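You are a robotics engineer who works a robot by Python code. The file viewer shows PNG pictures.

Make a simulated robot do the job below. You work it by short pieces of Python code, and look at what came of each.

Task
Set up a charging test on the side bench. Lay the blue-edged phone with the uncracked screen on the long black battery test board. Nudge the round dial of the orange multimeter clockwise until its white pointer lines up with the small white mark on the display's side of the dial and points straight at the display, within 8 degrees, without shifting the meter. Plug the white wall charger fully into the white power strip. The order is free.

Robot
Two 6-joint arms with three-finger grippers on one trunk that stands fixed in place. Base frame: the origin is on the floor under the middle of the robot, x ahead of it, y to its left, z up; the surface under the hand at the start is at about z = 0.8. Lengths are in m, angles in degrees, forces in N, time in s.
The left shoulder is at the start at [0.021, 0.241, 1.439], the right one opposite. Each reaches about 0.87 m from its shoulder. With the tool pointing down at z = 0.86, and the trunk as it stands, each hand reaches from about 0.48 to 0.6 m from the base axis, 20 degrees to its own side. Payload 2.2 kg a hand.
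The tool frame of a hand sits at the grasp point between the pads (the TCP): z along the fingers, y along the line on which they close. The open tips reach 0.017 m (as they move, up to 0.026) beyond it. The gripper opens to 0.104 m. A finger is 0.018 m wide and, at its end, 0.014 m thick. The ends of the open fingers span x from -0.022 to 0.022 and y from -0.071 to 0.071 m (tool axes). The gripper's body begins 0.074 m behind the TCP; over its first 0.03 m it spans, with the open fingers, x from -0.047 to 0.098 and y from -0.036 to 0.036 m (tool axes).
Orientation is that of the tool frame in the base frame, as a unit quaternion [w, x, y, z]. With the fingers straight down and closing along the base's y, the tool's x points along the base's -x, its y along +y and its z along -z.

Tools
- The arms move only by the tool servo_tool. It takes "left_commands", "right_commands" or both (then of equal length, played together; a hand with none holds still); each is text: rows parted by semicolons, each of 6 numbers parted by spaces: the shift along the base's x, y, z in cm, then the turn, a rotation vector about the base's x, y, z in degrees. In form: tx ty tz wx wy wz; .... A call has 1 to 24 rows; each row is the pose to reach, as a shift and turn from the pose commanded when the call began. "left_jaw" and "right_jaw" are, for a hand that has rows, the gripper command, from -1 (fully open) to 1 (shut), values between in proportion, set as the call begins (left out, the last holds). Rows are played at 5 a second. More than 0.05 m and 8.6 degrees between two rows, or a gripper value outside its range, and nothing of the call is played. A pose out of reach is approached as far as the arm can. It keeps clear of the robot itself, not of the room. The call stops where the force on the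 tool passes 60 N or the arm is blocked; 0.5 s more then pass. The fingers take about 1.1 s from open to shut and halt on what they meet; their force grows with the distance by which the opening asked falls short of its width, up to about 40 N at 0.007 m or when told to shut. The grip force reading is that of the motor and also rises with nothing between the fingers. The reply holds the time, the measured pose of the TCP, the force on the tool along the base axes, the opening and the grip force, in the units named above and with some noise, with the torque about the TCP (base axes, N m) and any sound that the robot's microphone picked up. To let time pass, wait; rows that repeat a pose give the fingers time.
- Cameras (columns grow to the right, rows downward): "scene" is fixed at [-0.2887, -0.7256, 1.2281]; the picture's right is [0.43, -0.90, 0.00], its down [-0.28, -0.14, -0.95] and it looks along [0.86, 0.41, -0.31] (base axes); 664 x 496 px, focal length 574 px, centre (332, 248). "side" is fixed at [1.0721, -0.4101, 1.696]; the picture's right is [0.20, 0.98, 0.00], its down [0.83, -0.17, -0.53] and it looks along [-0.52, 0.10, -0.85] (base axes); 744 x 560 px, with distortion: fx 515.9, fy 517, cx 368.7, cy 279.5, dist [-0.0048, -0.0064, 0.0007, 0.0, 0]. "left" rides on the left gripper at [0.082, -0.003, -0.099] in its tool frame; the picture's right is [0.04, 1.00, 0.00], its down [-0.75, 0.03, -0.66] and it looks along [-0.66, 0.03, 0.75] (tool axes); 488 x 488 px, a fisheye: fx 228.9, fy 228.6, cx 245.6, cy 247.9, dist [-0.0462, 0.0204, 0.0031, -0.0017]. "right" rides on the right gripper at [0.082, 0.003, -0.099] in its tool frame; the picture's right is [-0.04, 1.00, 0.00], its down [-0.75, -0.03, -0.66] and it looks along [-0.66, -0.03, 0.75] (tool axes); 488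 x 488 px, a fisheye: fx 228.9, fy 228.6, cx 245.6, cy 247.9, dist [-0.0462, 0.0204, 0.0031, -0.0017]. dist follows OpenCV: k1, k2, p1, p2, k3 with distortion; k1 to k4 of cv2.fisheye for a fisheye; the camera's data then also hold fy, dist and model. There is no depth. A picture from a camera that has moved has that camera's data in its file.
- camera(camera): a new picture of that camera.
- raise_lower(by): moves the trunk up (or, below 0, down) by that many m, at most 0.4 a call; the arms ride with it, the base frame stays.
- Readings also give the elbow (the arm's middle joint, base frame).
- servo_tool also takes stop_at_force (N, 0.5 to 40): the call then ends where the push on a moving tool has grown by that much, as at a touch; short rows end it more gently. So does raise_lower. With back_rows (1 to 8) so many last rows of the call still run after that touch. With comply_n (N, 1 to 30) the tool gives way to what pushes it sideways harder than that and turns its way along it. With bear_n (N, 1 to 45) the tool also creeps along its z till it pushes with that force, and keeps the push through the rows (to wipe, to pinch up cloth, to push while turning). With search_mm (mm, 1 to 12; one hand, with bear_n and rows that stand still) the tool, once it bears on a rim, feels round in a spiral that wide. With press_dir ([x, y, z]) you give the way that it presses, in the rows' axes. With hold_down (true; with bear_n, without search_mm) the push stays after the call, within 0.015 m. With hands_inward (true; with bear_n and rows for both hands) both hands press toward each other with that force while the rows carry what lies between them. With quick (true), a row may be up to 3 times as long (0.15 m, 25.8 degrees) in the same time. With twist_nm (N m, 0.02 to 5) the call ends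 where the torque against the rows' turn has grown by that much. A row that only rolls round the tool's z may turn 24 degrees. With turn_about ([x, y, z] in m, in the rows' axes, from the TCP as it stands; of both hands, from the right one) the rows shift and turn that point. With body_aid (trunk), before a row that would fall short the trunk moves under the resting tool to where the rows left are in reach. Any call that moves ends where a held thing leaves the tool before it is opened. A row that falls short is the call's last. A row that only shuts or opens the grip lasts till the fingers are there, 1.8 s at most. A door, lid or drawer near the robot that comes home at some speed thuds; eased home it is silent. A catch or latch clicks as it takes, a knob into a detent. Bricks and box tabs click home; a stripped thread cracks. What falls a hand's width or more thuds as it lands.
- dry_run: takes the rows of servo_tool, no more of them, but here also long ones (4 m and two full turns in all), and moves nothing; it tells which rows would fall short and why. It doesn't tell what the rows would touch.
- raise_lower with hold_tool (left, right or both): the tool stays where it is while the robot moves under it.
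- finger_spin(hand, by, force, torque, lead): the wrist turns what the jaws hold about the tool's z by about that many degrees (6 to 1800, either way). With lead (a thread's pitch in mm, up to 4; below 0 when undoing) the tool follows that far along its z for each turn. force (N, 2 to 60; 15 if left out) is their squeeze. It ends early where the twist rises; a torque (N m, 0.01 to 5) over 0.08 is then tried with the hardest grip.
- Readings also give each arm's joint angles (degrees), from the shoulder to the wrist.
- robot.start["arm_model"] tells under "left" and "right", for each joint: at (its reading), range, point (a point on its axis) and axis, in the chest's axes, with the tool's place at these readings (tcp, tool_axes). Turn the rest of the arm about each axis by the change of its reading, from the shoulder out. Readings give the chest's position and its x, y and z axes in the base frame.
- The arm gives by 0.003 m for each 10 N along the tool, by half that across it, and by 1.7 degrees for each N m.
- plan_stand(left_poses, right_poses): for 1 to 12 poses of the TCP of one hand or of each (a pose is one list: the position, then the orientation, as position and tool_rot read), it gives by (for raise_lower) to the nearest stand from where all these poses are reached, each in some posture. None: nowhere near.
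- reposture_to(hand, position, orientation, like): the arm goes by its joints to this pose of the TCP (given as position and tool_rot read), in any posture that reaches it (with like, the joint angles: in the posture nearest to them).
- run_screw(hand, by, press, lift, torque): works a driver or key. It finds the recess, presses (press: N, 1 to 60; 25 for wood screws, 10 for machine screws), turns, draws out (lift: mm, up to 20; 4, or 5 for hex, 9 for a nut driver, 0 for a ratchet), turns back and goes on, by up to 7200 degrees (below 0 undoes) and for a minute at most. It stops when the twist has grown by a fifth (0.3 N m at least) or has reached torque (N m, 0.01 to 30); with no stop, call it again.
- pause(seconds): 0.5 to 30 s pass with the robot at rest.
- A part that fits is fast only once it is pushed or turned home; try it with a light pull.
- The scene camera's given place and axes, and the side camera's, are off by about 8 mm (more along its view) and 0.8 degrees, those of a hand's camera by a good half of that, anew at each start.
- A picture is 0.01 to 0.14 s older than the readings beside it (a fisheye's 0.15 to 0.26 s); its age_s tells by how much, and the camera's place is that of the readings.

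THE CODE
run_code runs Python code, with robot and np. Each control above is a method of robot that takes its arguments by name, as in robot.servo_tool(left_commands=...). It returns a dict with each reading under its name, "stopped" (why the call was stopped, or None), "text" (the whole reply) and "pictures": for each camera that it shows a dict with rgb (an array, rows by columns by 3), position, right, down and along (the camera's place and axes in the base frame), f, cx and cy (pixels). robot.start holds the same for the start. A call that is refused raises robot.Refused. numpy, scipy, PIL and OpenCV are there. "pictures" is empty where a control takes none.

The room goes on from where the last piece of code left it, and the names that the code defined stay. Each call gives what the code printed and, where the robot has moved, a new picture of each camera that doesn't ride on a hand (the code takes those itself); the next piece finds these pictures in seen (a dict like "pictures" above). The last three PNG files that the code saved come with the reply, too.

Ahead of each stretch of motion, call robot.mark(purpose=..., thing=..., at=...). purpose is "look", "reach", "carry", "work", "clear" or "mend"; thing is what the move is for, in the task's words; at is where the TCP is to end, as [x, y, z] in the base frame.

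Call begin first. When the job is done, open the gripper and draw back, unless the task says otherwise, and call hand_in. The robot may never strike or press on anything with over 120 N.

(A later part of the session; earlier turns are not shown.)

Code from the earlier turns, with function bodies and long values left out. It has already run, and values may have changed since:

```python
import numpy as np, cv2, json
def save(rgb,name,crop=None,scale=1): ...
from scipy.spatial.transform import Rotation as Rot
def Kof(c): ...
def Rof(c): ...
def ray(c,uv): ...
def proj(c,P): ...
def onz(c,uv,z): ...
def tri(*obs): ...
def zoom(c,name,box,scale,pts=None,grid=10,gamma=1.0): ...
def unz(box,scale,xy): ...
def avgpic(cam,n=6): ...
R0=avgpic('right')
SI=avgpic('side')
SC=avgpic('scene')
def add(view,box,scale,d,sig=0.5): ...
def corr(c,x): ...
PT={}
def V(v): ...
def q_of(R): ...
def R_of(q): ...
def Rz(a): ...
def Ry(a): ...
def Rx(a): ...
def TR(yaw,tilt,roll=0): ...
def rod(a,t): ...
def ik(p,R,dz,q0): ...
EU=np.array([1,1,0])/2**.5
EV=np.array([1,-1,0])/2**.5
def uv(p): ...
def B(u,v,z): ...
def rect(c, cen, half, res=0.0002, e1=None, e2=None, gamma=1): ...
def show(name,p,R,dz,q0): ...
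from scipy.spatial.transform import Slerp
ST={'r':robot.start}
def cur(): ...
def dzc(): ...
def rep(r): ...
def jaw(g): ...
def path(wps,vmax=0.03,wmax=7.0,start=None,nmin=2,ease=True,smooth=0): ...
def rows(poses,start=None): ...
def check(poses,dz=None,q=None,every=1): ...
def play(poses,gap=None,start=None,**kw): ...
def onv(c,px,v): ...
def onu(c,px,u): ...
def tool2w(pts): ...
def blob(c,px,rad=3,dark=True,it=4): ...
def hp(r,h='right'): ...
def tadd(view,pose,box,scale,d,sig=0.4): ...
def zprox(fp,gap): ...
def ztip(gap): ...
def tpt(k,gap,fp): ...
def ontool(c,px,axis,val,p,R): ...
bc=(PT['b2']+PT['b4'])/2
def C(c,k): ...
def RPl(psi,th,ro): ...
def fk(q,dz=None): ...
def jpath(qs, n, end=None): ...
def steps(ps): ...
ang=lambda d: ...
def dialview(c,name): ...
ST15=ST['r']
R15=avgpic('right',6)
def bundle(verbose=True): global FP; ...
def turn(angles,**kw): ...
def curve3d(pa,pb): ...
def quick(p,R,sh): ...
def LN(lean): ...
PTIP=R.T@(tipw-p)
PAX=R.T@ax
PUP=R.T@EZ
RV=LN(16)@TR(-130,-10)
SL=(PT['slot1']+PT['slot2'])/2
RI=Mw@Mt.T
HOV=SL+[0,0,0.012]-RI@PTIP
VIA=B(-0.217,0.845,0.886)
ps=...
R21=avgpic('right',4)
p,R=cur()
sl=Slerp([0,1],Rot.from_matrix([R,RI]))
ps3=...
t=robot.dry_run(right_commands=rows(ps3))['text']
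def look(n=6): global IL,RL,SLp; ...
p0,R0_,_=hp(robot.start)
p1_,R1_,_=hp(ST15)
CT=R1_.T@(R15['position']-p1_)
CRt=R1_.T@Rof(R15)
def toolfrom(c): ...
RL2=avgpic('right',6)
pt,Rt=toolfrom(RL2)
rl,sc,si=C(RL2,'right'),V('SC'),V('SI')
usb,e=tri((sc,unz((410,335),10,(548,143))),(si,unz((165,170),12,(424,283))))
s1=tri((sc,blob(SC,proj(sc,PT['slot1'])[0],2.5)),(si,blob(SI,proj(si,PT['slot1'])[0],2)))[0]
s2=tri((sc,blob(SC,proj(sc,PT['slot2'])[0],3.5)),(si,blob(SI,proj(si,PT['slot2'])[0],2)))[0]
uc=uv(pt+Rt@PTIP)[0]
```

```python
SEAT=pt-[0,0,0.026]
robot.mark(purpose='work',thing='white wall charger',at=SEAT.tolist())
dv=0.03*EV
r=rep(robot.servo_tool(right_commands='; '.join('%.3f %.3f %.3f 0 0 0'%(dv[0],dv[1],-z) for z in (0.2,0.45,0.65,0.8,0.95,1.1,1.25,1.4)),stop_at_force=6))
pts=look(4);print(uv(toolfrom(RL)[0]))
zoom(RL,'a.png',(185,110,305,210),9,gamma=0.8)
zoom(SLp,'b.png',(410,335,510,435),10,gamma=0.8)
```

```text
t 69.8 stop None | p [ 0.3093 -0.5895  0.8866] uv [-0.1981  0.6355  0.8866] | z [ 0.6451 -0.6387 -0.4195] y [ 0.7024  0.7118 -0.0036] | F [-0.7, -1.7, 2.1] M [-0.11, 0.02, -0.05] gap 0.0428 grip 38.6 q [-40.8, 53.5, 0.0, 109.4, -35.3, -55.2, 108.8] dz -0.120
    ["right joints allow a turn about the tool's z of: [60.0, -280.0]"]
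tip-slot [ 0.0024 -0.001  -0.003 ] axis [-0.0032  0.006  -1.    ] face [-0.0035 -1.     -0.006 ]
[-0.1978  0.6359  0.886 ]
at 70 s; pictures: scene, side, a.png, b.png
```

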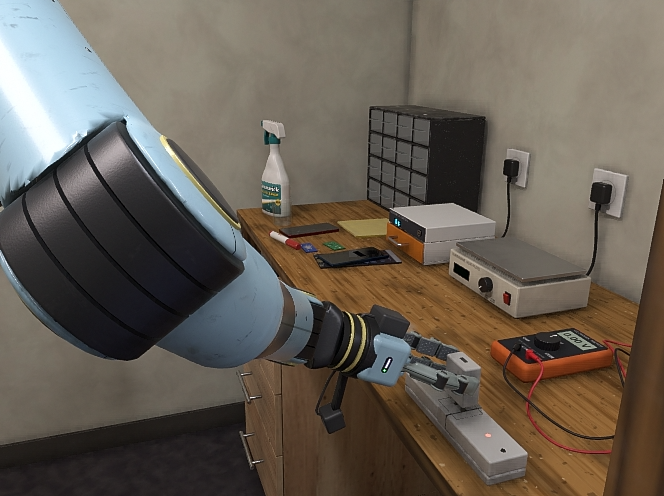

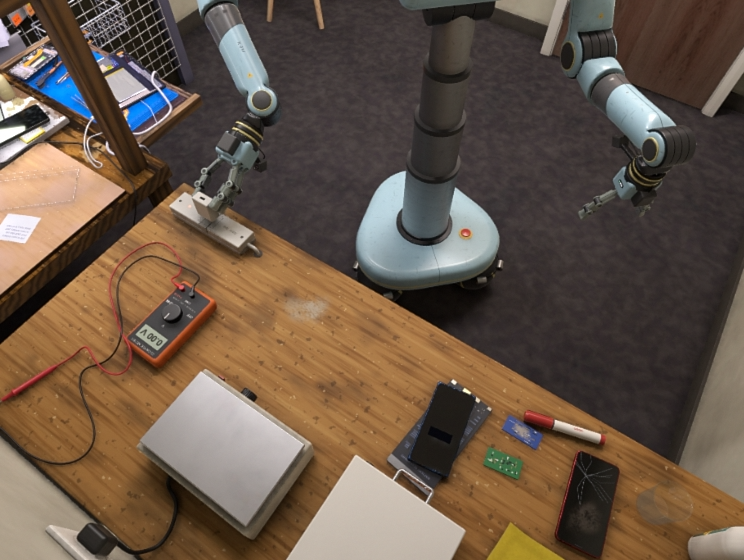

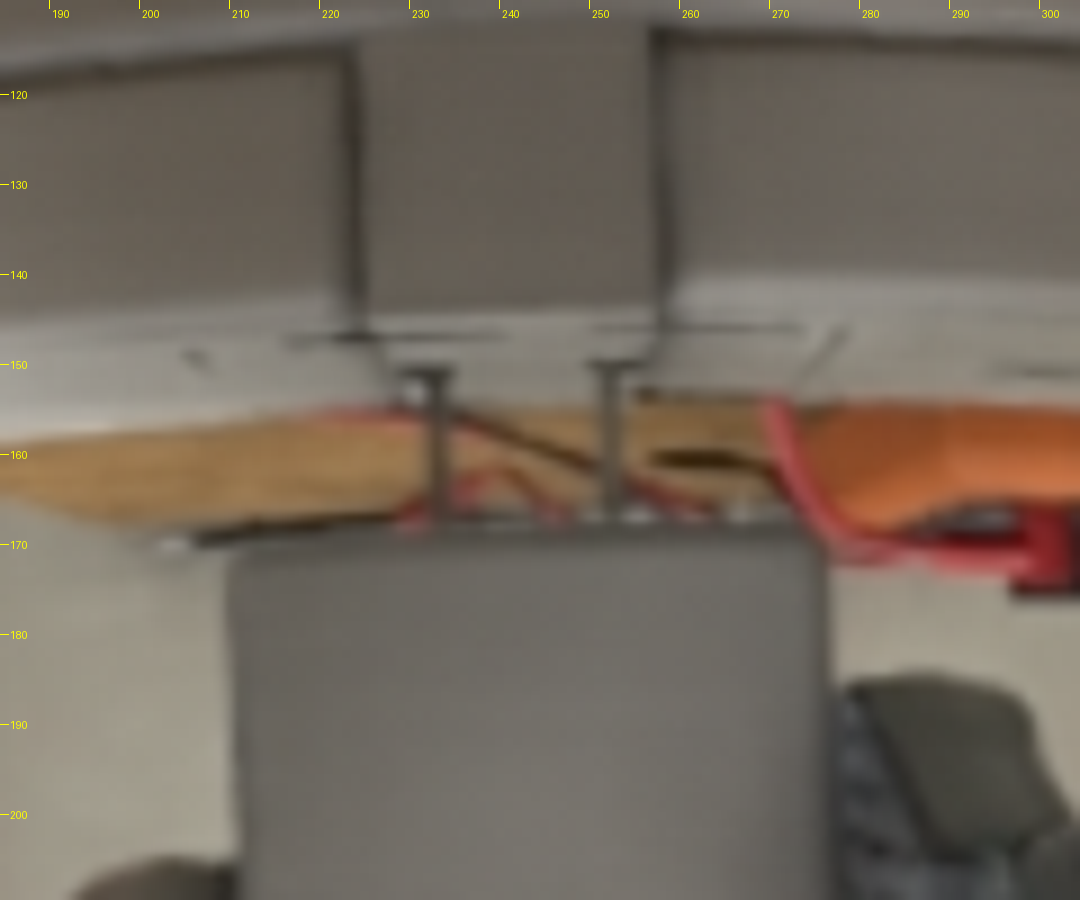

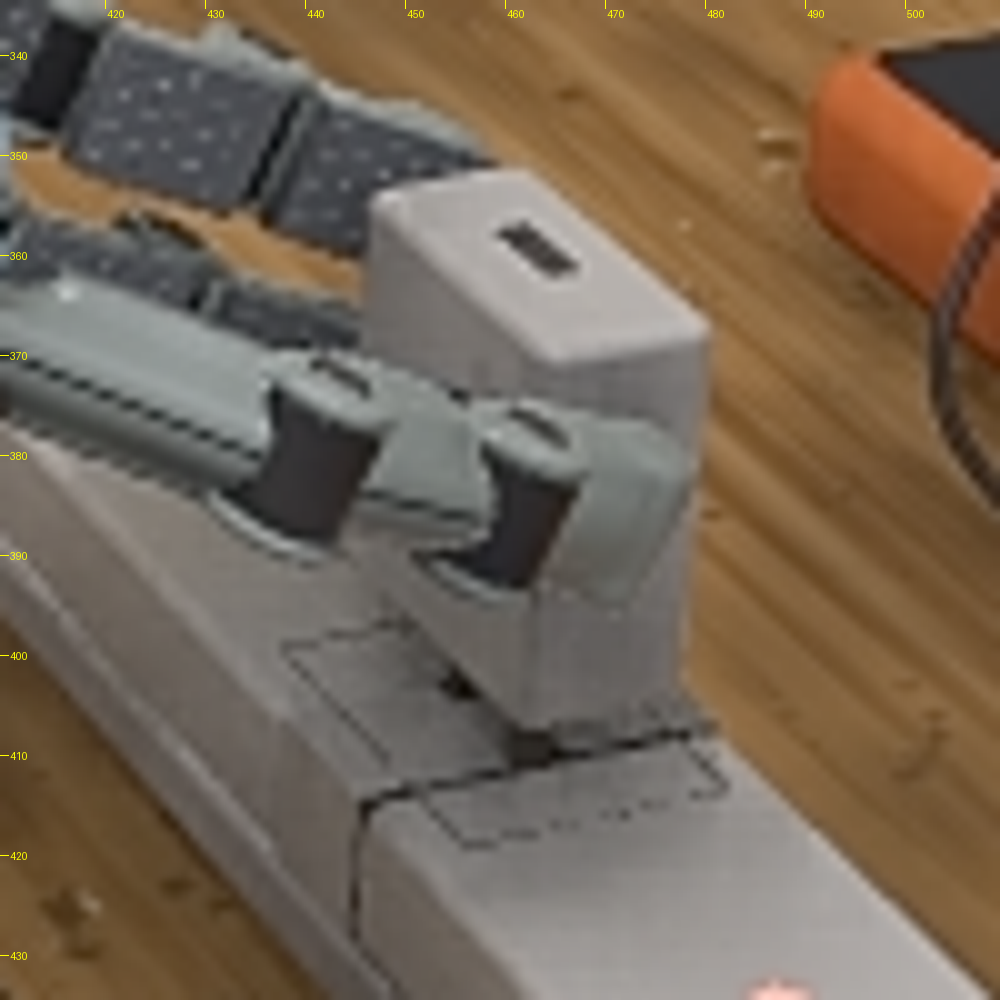

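```python
dv=-0.03*EU+0.02*EV
r=rep(robot.servo_tool(right_commands='; '.join('%.3f %.3f %.3f 0 0 0'%(dv[0],dv[1],-z) for z in (0.2,0.45,0.7,0.9,1.1,1.25,1.4,1.55,1.7,1.85)),stop_at_force=28))
pts=look(4);print(uv(toolfrom(RL)[0]))
zoom(RL,'a.png',(185,120,305,220),9,gamma=0.8)
zoom(SLp,'b.png',(410,335,510,435),10,gamma=0.8)
zoom(IL,'c.png',(165,170,245,250),12,gamma=0.8)
```

```text
t 72.0 stop None | p [ 0.309  -0.5919  0.8735] uv [-0.2     0.637   0.8735] | z [ 0.6504 -0.6424 -0.4054] y [ 0.7017  0.7125 -0.0033] | F [-0.7, -4.1, 23.8] M [-0.32, -0.34, -0.14] gap 0.0428 grip 38.5 q [-38.6, 49.1, 0.0, 106.5, -38.8, -52.5, 107.6] dz -0.121
    ["right joints allow a turn about the tool's z of: [60.0, -280.0]", 'heard: snap']
tip-slot [ 0.0006  0.0014 -0.0158] axis [-0.0027  0.0214 -0.9998] face [-0.0045 -0.9998 -0.0214]
[-0.1991  0.6353  0.8718]
at 72 s; pictures: scene, side, a.png, b.png, c.png
```

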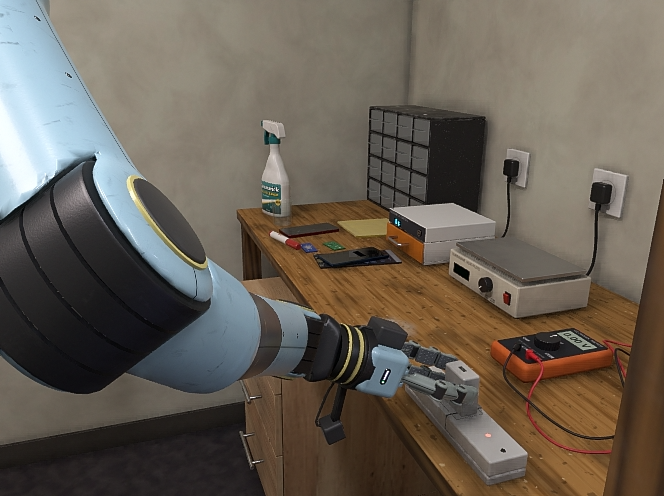

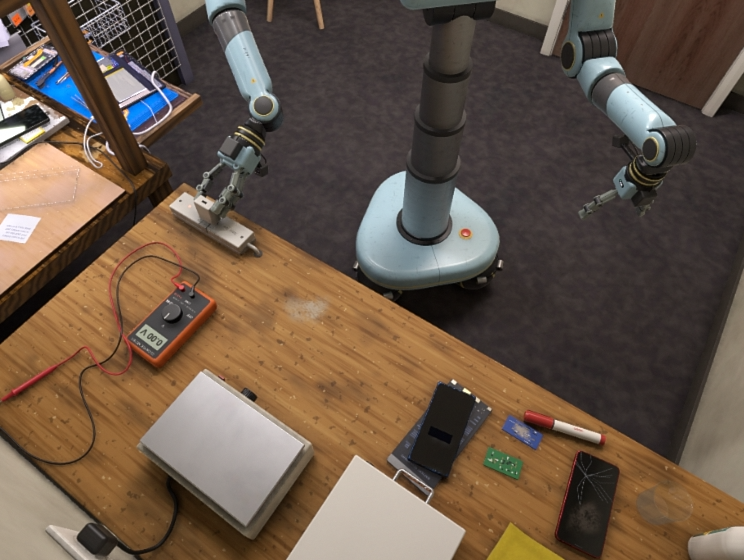

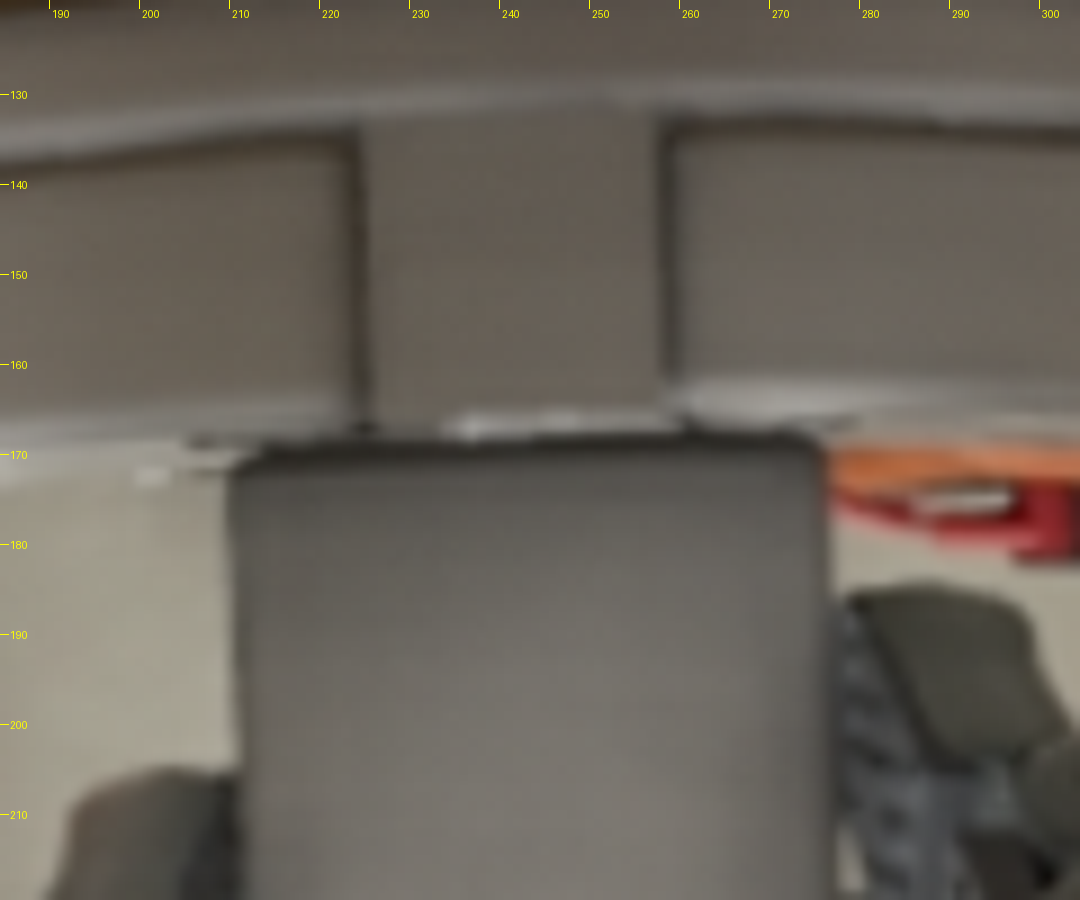

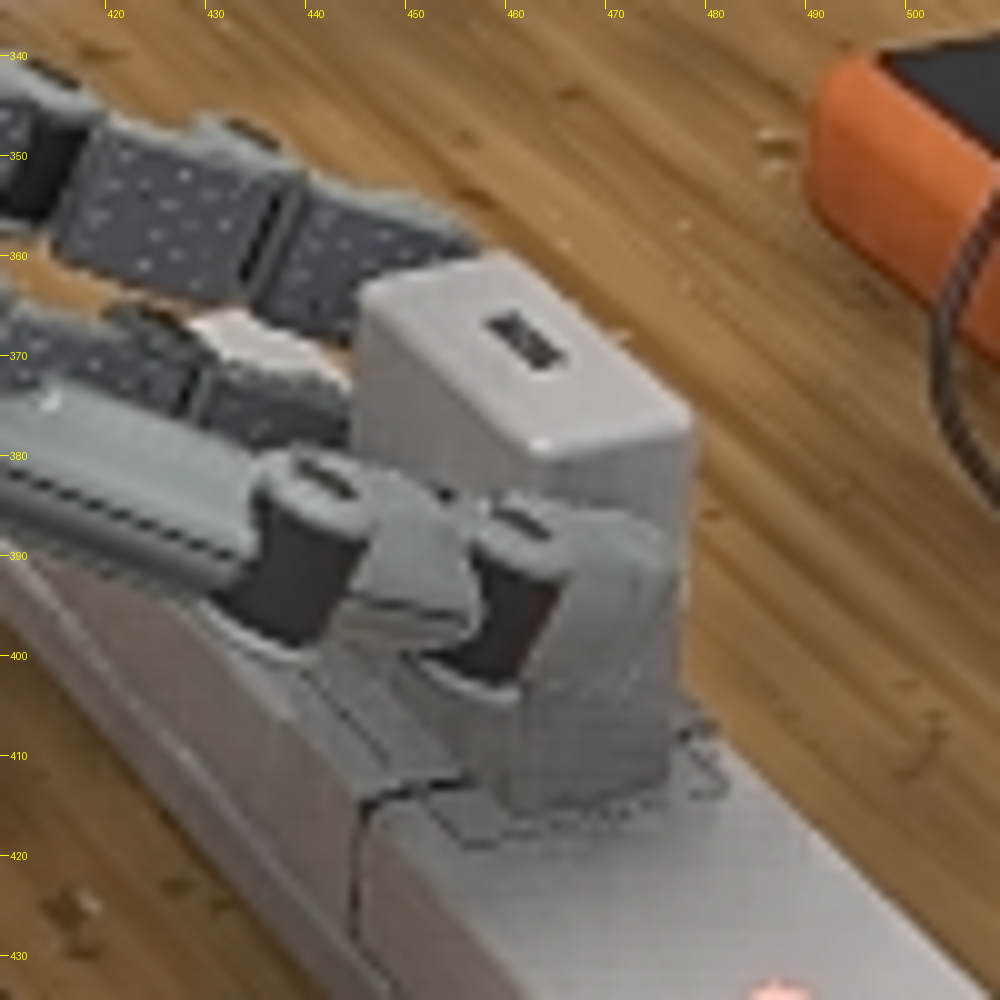

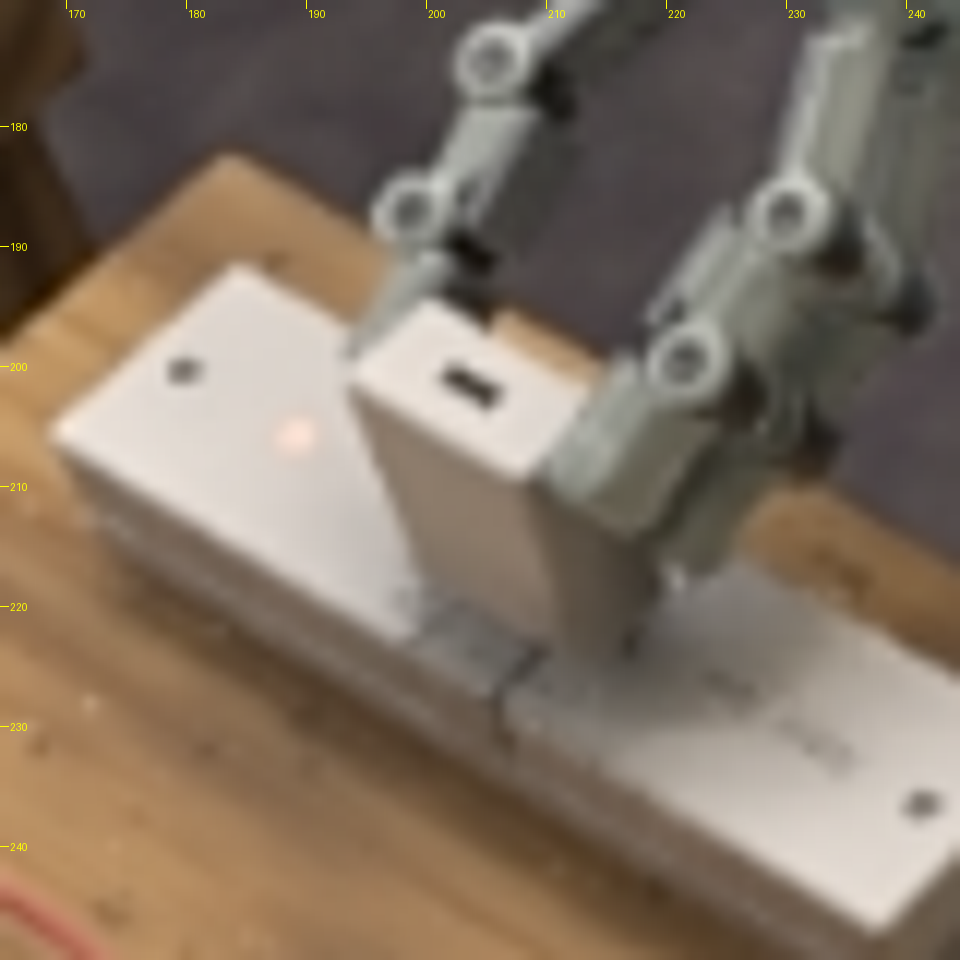

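```python
robot.mark(purpose='work',thing='white wall charger',at=cur()[0].tolist())
r=rep(robot.servo_tool(right_commands='0 0 0.2 0 0 0; 0 0 0.38 0 0 0; 0 0 0.5 0 0 0; 0 0 0.58 0 0 0'))
if r['right_contact_force'][2]>-2.5:
    r=rep(robot.servo_tool(right_commands='0 0 0.04 0 0 0; 0 0 0.08 0 0 0'))
pts=look(4)
zoom(RL,'a.png',(185,120,305,220),9,gamma=0.8)
zoom(SLp,'b.png',(410,335,510,435),10,gamma=0.8)
def usbpos(): return uv(tri((V('SC'),blob(SLp,(461.8,368.5),4.5)),(V('SI'),blob(IL,(203.7,201.7),3)))[0])
print(usbpos())
```

```text
t 72.9 stop None | p [ 0.308  -0.5917  0.8734] uv [-0.2006  0.6362  0.8734] | z [ 0.6478 -0.638  -0.4163] y [ 0.7016  0.7126 -0.0004] | F [0.4, -0.6, 2.9] M [-0.06, -0.09, 0.03] gap 0.0428 grip 38.8 q [-39.2, 50.4, 0.0, 107.1, -37.4, -52.8, 107.8] dz -0.120
    ["right joints allow a turn about the tool's z of: [60.0, -280.0]"]
t 73.4 stop None | p [ 0.3083 -0.592   0.8735] uv [-0.2006  0.6366  0.8735] | z [ 0.6442 -0.6361 -0.4247] y [ 0.7022  0.712  -0.0012] | F [0.6, -1.4, 1.0] M [-0.02, -0.01, 0.05] gap 0.0428 grip 38.4 q [-39.3, 50.7, 0.0, 107.3, -36.7, -52.9, 107.6] dz -0.120
    ["right joints allow a turn about the tool's z of: [60.0, -280.0]"]
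tip-slot [ 0.0001 -0.0003 -0.0163] axis [-0.0008  0.0002 -1.    ] face [-0.0037 -1.     -0.0002]
[-0.2004  0.6608  0.884 ]
at 73 s; pictures: scene, side, a.png, b.png
```

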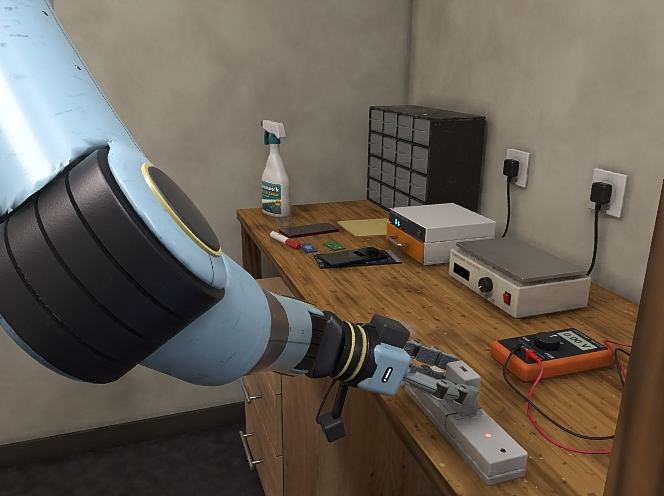

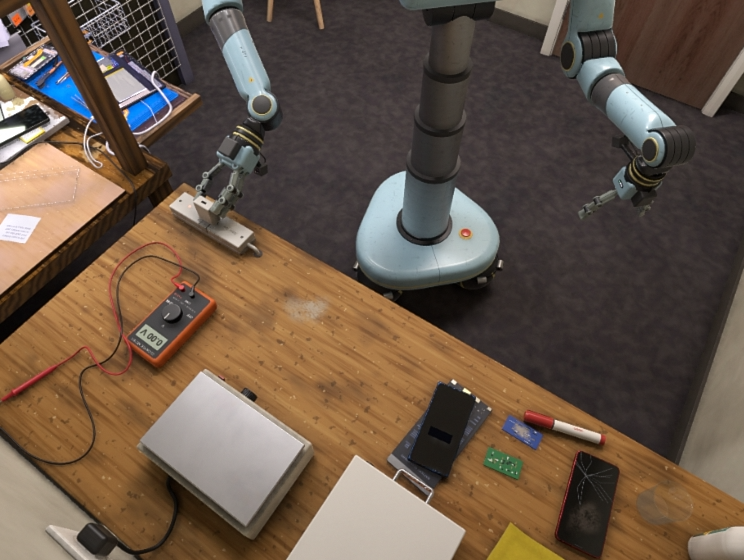

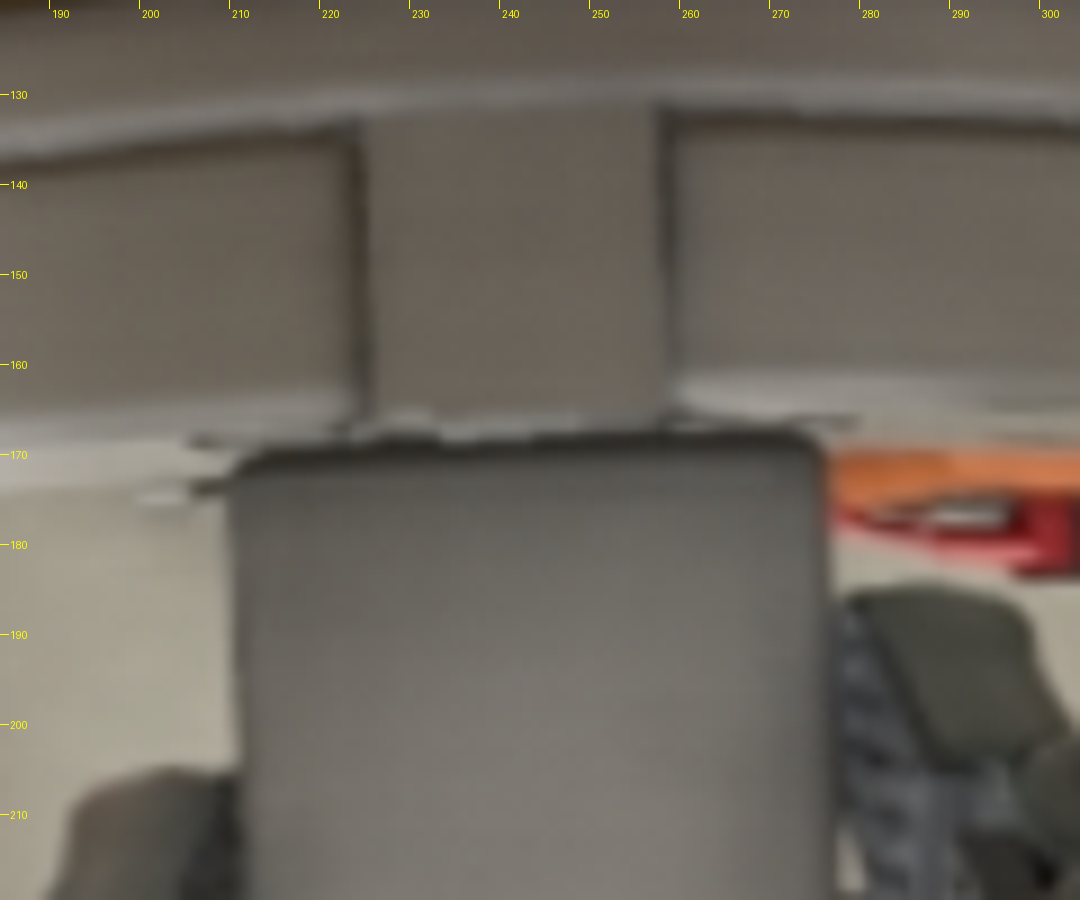

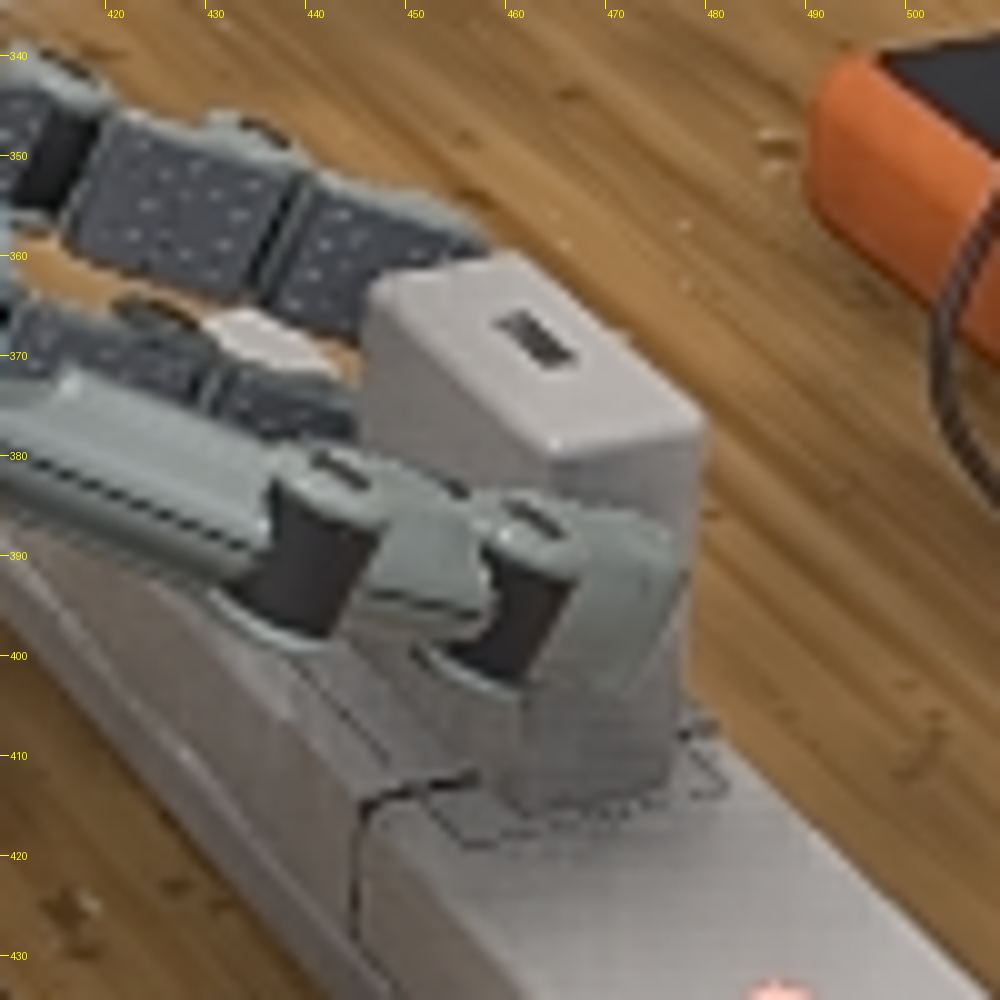

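```python
r=rep(robot.servo_tool(right_commands='0 0 0.07 0 0 0; 0 0 0.14 0 0 0'))
pts=look(4);print(usbpos())
zoom(RL,'a.png',(185,120,305,220),9,gamma=0.8)
```

```text
t 73.9 stop None | p [ 0.3083 -0.5922  0.8736] uv [-0.2007  0.6367  0.8736] | z [ 0.646  -0.6335 -0.4259] y [0.7008 0.7134 0.0019] | F [1.9, 1.0, -1.5] M [0.03, -0.04, 0.03] gap 0.0428 grip 38.3 q [-39.5, 51.1, 0.0, 107.4, -36.4, -52.9, 107.9] dz -0.119
    ["right joints allow a turn about the tool's z of: [60.0, -280.0]"]
tip-slot [ 0.0002 -0.0002 -0.0162] axis [ 0.0023 -0.0011 -1.    ] face [-0.0057 -1.      0.0011]
[-0.2005  0.661   0.884 ]
at 74 s; pictures: scene, side, a.png
```

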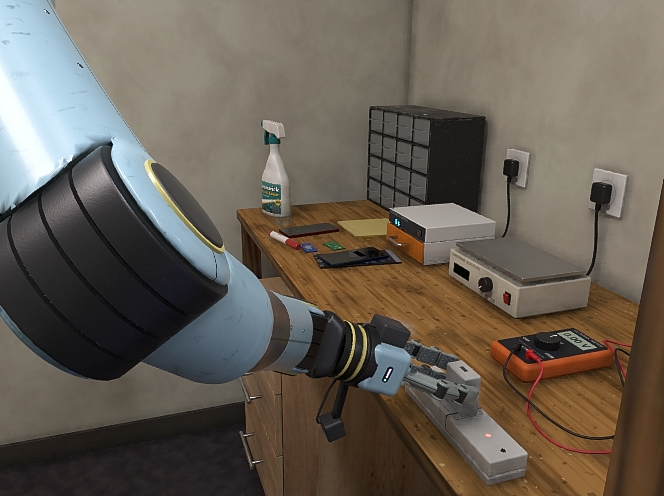

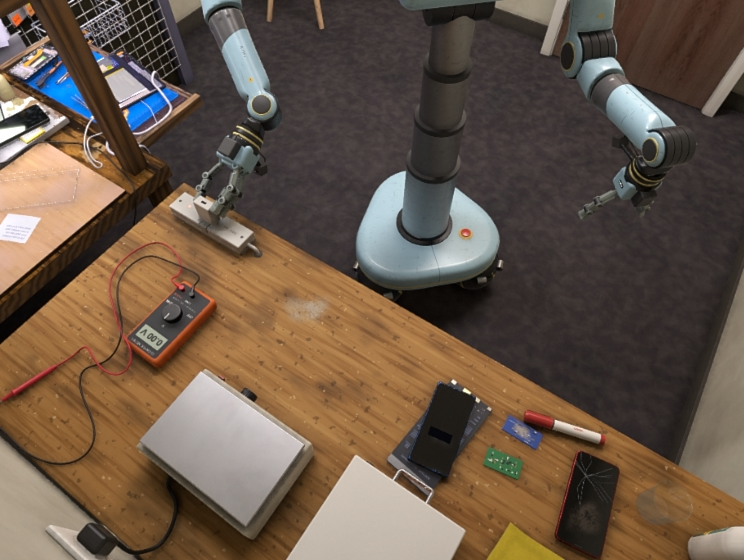

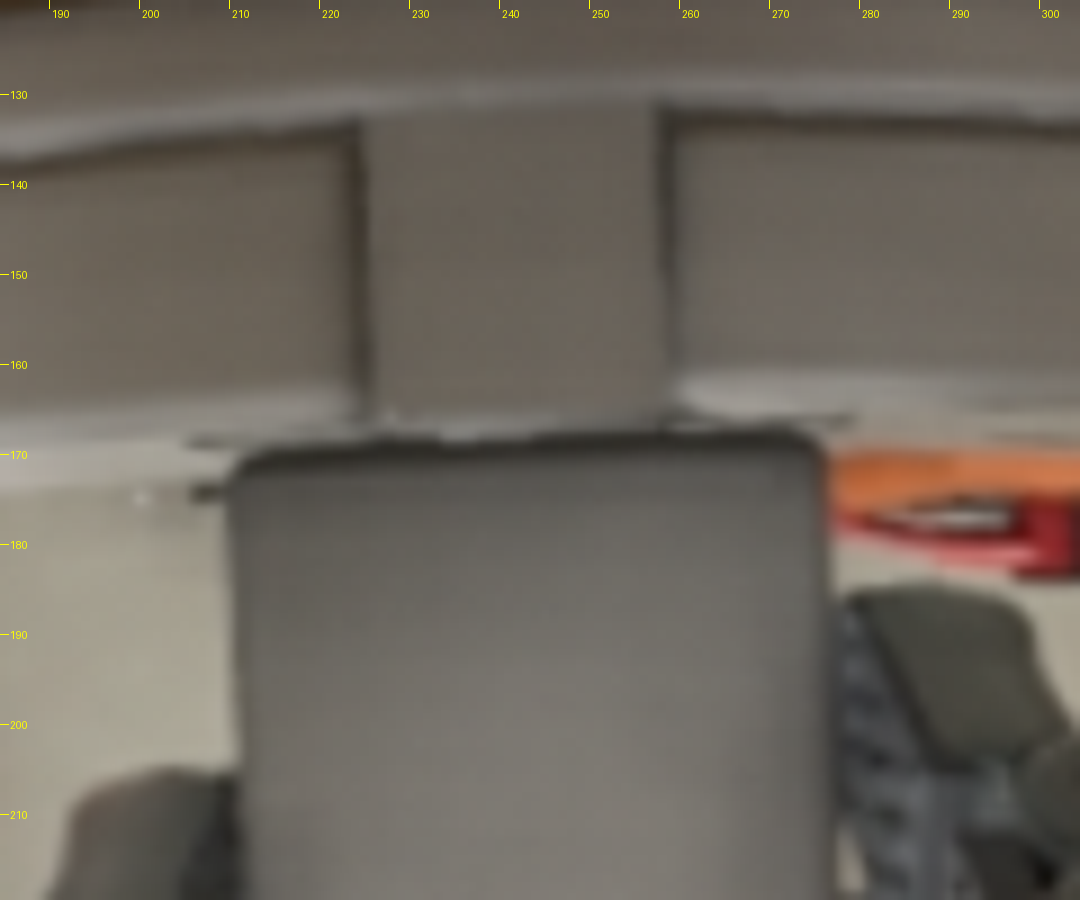

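```python
p,R=cur()
END=B(-0.12,0.565,0.975)
ps=path([(p-0.045*R[:,2]+[0,0,0.008],R),(END,TR(-38,52))],vmax=0.025,wmax=6,smooth=0.7)
check(ps);t=robot.dry_run(right_commands=rows(ps))['text'];print(t)
if t.startswith('every'):
    robot.mark(purpose='clear',thing='white wall charger',at=END.tolist())
    rep(robot.servo_tool(right_commands='0 0 0 0 0 0',right_jaw=jaw(0.075)))
    play(ps,gap=0.104)
    RL=avgpic('right',4);SLp=avgpic('scene',6);IL=avgpic('side',6);print(usbpos())
    zoom(SLp,'a.png',(395,315,630,490),5,gamma=0.8)
    ie=C(IL,'side')
    save(np.hstack([rect(ie,B(-0.1,0.885,0.8445),0.09,res=0.0003,gamma=0.7),rect(ie,bc+[0,0,0.004],0.12,res=0.0004,gamma=0.7)]),'b.png')
    save(np.clip(np.abs(IL['rgb']-SI['rgb'])*4,0,255),'c.png',scale=1.4)
```

```text
0 [-0.2008  0.6294  0.8785] [-41.  52.   0. 109. -37. -54. 109.] e 0.0 elb [-0.09 -0.51  1.14] wr [ 0.17 -0.45  0.97] d 0.433
1 [-0.201   0.6147  0.8883] [-44.  54.   0. 113. -37. -57. 110.] e 0.0 elb [-0.1  -0.52  1.16] wr [ 0.16 -0.44  0.98] d 0.417
2 [-0.1978  0.599   0.901 ] [-47.  56.   0. 117. -37. -61. 112.] e 0.0 elb [-0.1  -0.53  1.17] wr [ 0.15 -0.43  0.99] d 0.398
3 [-0.1858  0.5902  0.9148] [-50.  61.   0. 122. -32. -65. 112.] e 0.0 elb [-0.08 -0.54  1.19] wr [ 0.15 -0.42  1.01] d 0.376
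4 [-0.1701  0.5842  0.9291] [-51.  67.   0. 126. -26. -68. 113.] e 0.0 elb [-0.06 -0.56  1.21] wr [ 0.16 -0.41  1.04] d 0.356
5 [-0.1545  0.5782  0.9435] [-53.  75.   0. 130. -21. -71. 116.] e 0.0 elb [-0.03 -0.57  1.24] wr [ 0.16 -0.4   1.06] d 0.337
6 [-0.1388  0.5722  0.9578] [-58.  90.   0. 133. -14. -76. 127.] e 0.5 elb [ 0.04 -0.59  1.29] wr [ 0.17 -0.39  1.08] d 0.320
7 [-0.1263  0.5674  0.9693] [-54.  90.   0. 135. -10. -77. 124.] e 3.2 elb [ 0.04 -0.59  1.3 ] wr [ 0.18 -0.38  1.09] d 0.308
8 [-0.12   0.565  0.975] [-53.  90.   0. 137.  -8. -77. 122.] e 4.2 elb [ 0.04 -0.59  1.3 ] wr [ 0.19 -0.38  1.1 ] d 0.302
right hand would fall short: row 8, 9 (row 8: the arm can't take that pose from this posture; short by 0.017 m and 2.0 degrees; the last pose is in reach with the trunk moved by 0.05 m; with body_aid the robot looks for a place from which the rows are in reach)
at 74 s; pictures: scene, side
```

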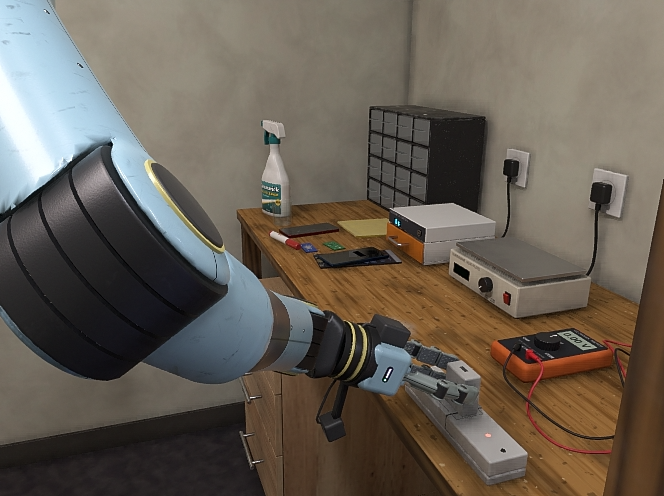

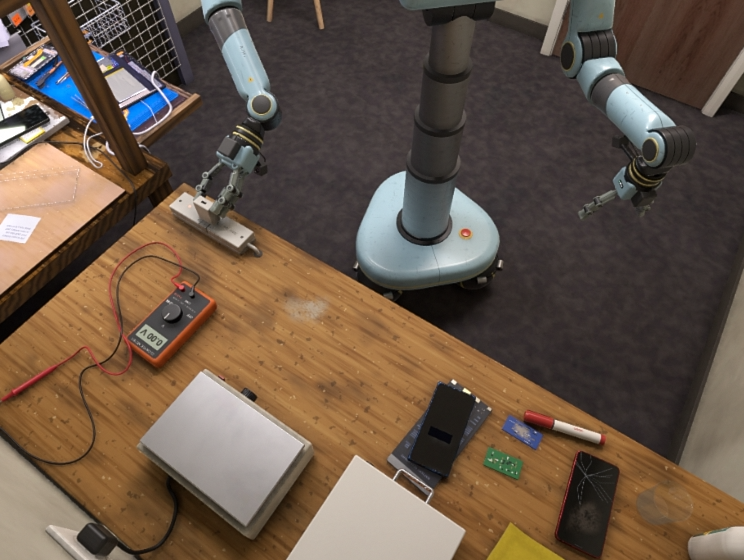

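```python
p,R=cur()
END=B(-0.07,0.56,0.955)
ps=path([(p-0.05*R[:,2]+[0,0,0.006],R),(END,TR(-42,58))],vmax=0.025,wmax=6,smooth=0.7)
check(ps,every=3);t=robot.dry_run(right_commands=rows(ps))['text'];print(t)
if t.startswith('every'):
    robot.mark(purpose='clear',thing='white wall charger',at=END.tolist())
    rep(robot.servo_tool(right_commands='0 0 0 0 0 0',right_jaw=jaw(0.075)))
    play(ps,gap=0.104)
    RL=avgpic('right',4);SLp=avgpic('scene',6);IL=avgpic('side',6);print(usbpos())
    zoom(SLp,'a.png',(395,315,630,490),5,gamma=0.8)
    ie=C(IL,'side')
    save(np.hstack([rect(ie,B(-0.1,0.885,0.8445),0.09,res=0.0003,gamma=0.7),rect(ie,bc+[0,0,0.004],0.12,res=0.0004,gamma=0.7)]),'b.png')
    save(np.clip(np.abs(IL['rgb']-SI['rgb'])*4,0,255),'c.png',scale=1.4)
```

```text
0 [-0.2008  0.6287  0.8785] [-41.  52.   0. 109. -37. -54. 109.] e 0.0 elb [-0.1  -0.51  1.14] wr [ 0.17 -0.45  0.97] d 0.433
3 [-0.1807  0.5866  0.9093] [-47.  54.   0. 121. -35. -63. 107.] e 0.0 elb [-0.1  -0.52  1.16] wr [ 0.15 -0.41  1.  ] d 0.380
6 [-0.1168  0.5713  0.9357] [-37.  44.   0. 128. -27. -68.  86.] e 0.0 elb [-0.1  -0.48  1.11] wr [ 0.19 -0.36  1.04] d 0.344
9 [-0.07   0.56   0.955] [-28.  33.   0. 132. -24. -72.  69.] e 0.0 elb [-0.09 -0.43  1.05] wr [ 0.21 -0.33  1.07] d 0.326
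every row is in reach
t 75.1 stop None | p [ 0.3091 -0.5915  0.875 ] uv [-0.1997  0.6368  0.875 ] | z [ 0.646  -0.6335 -0.4259] y [0.7008 0.7134 0.0019] | F [0.3, 0.2, 0.5] M [0.0, -0.02, 0.03] gap 0.0753 grip 0.0 q [-39.5, 51.2, 0.0, 107.4, -36.2, -52.9, 107.9] dz -0.119
    ['right_mean force: [0.24, 0.41, -0.26]', "right joints allow a turn about the tool's z of: [60.0, -280.0]"]
t 77.6 stop None | p [ 0.3472 -0.4443  0.9556] uv [-0.0687  0.5597  0.9556] | z [ 0.626  -0.5753 -0.5264] y [ 0.6745  0.7383 -0.0047] | F [0.9, -0.2, -0.2] M [-0.02, -0.02, 0.01] gap 0.1038 grip 0.0 q [-27.3, 31.2, 0.0, 131.8, -25.3, -72.4, 67.3] dz -0.119
    ["right joints allow a turn about the tool's z of: [100.0, -240.0]"]
[-0.2006  0.661   0.8839]
at 78 s; pictures: scene, side, a.png, b.png, c.png
```

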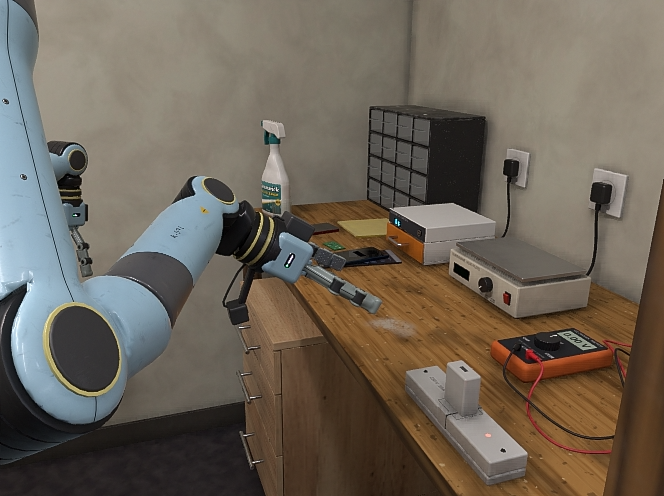

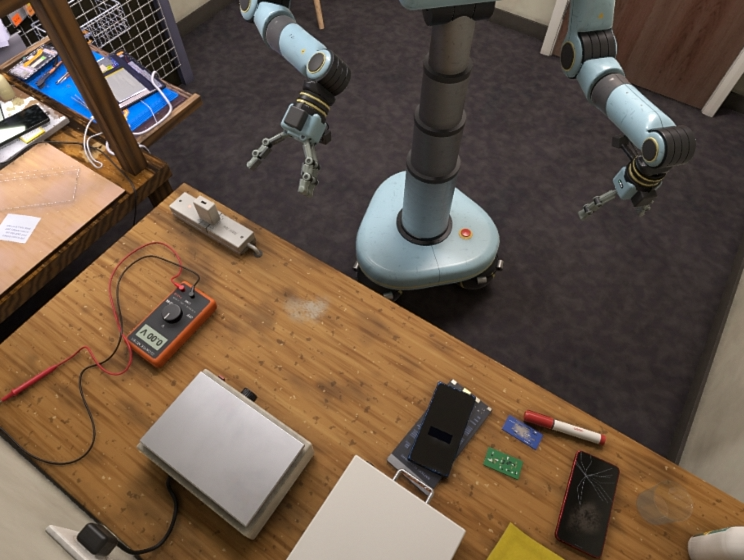

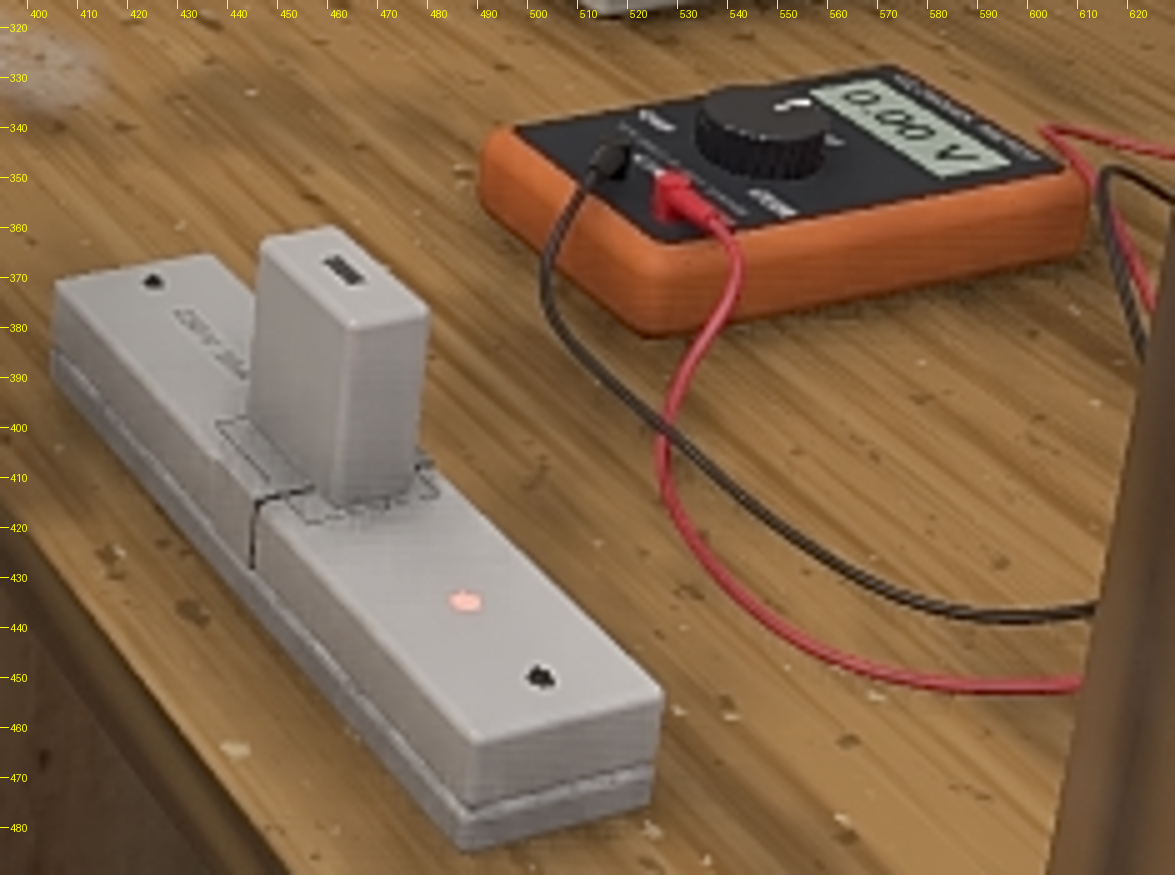

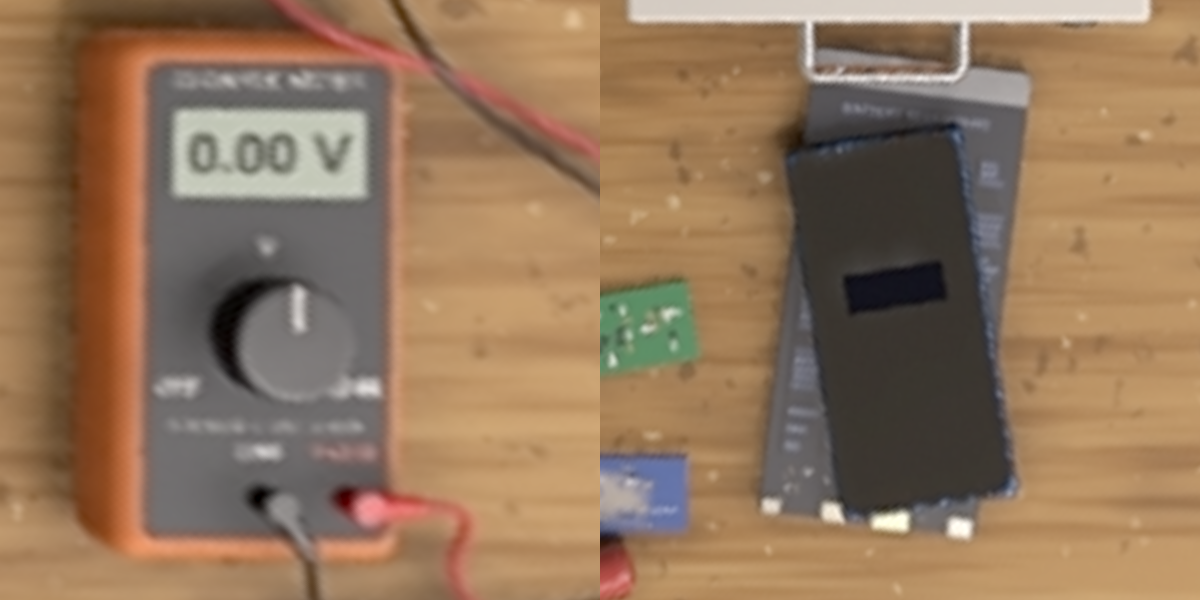

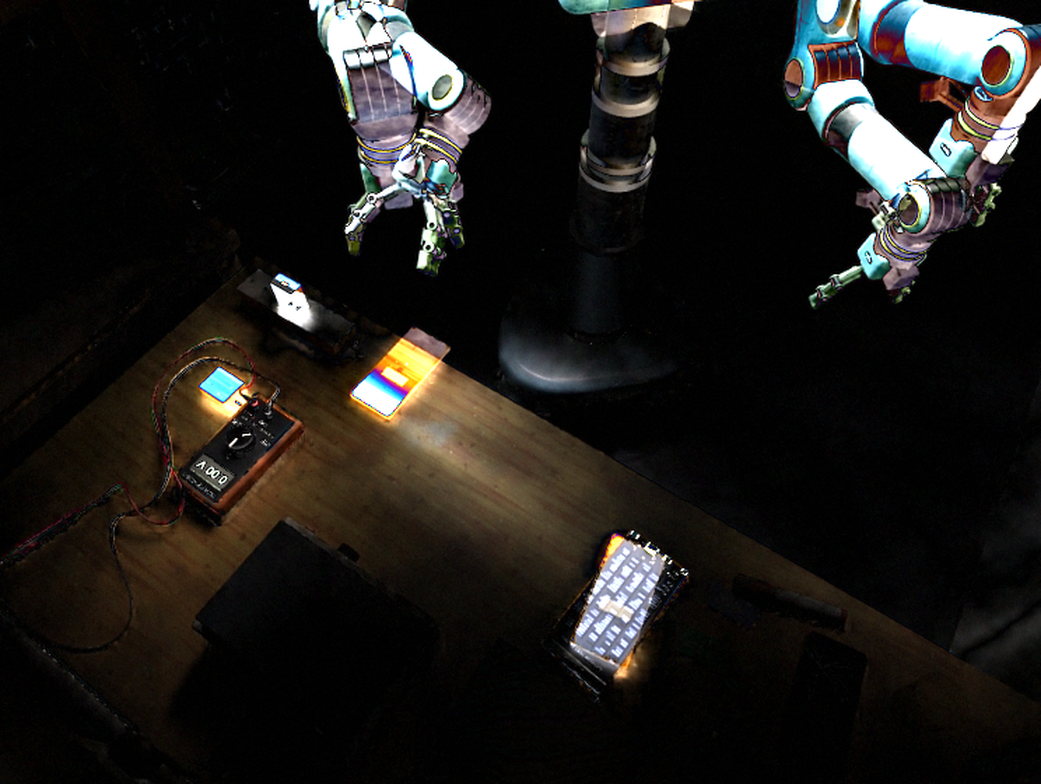

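Request:
hand_in()

```text
Handed in.
```

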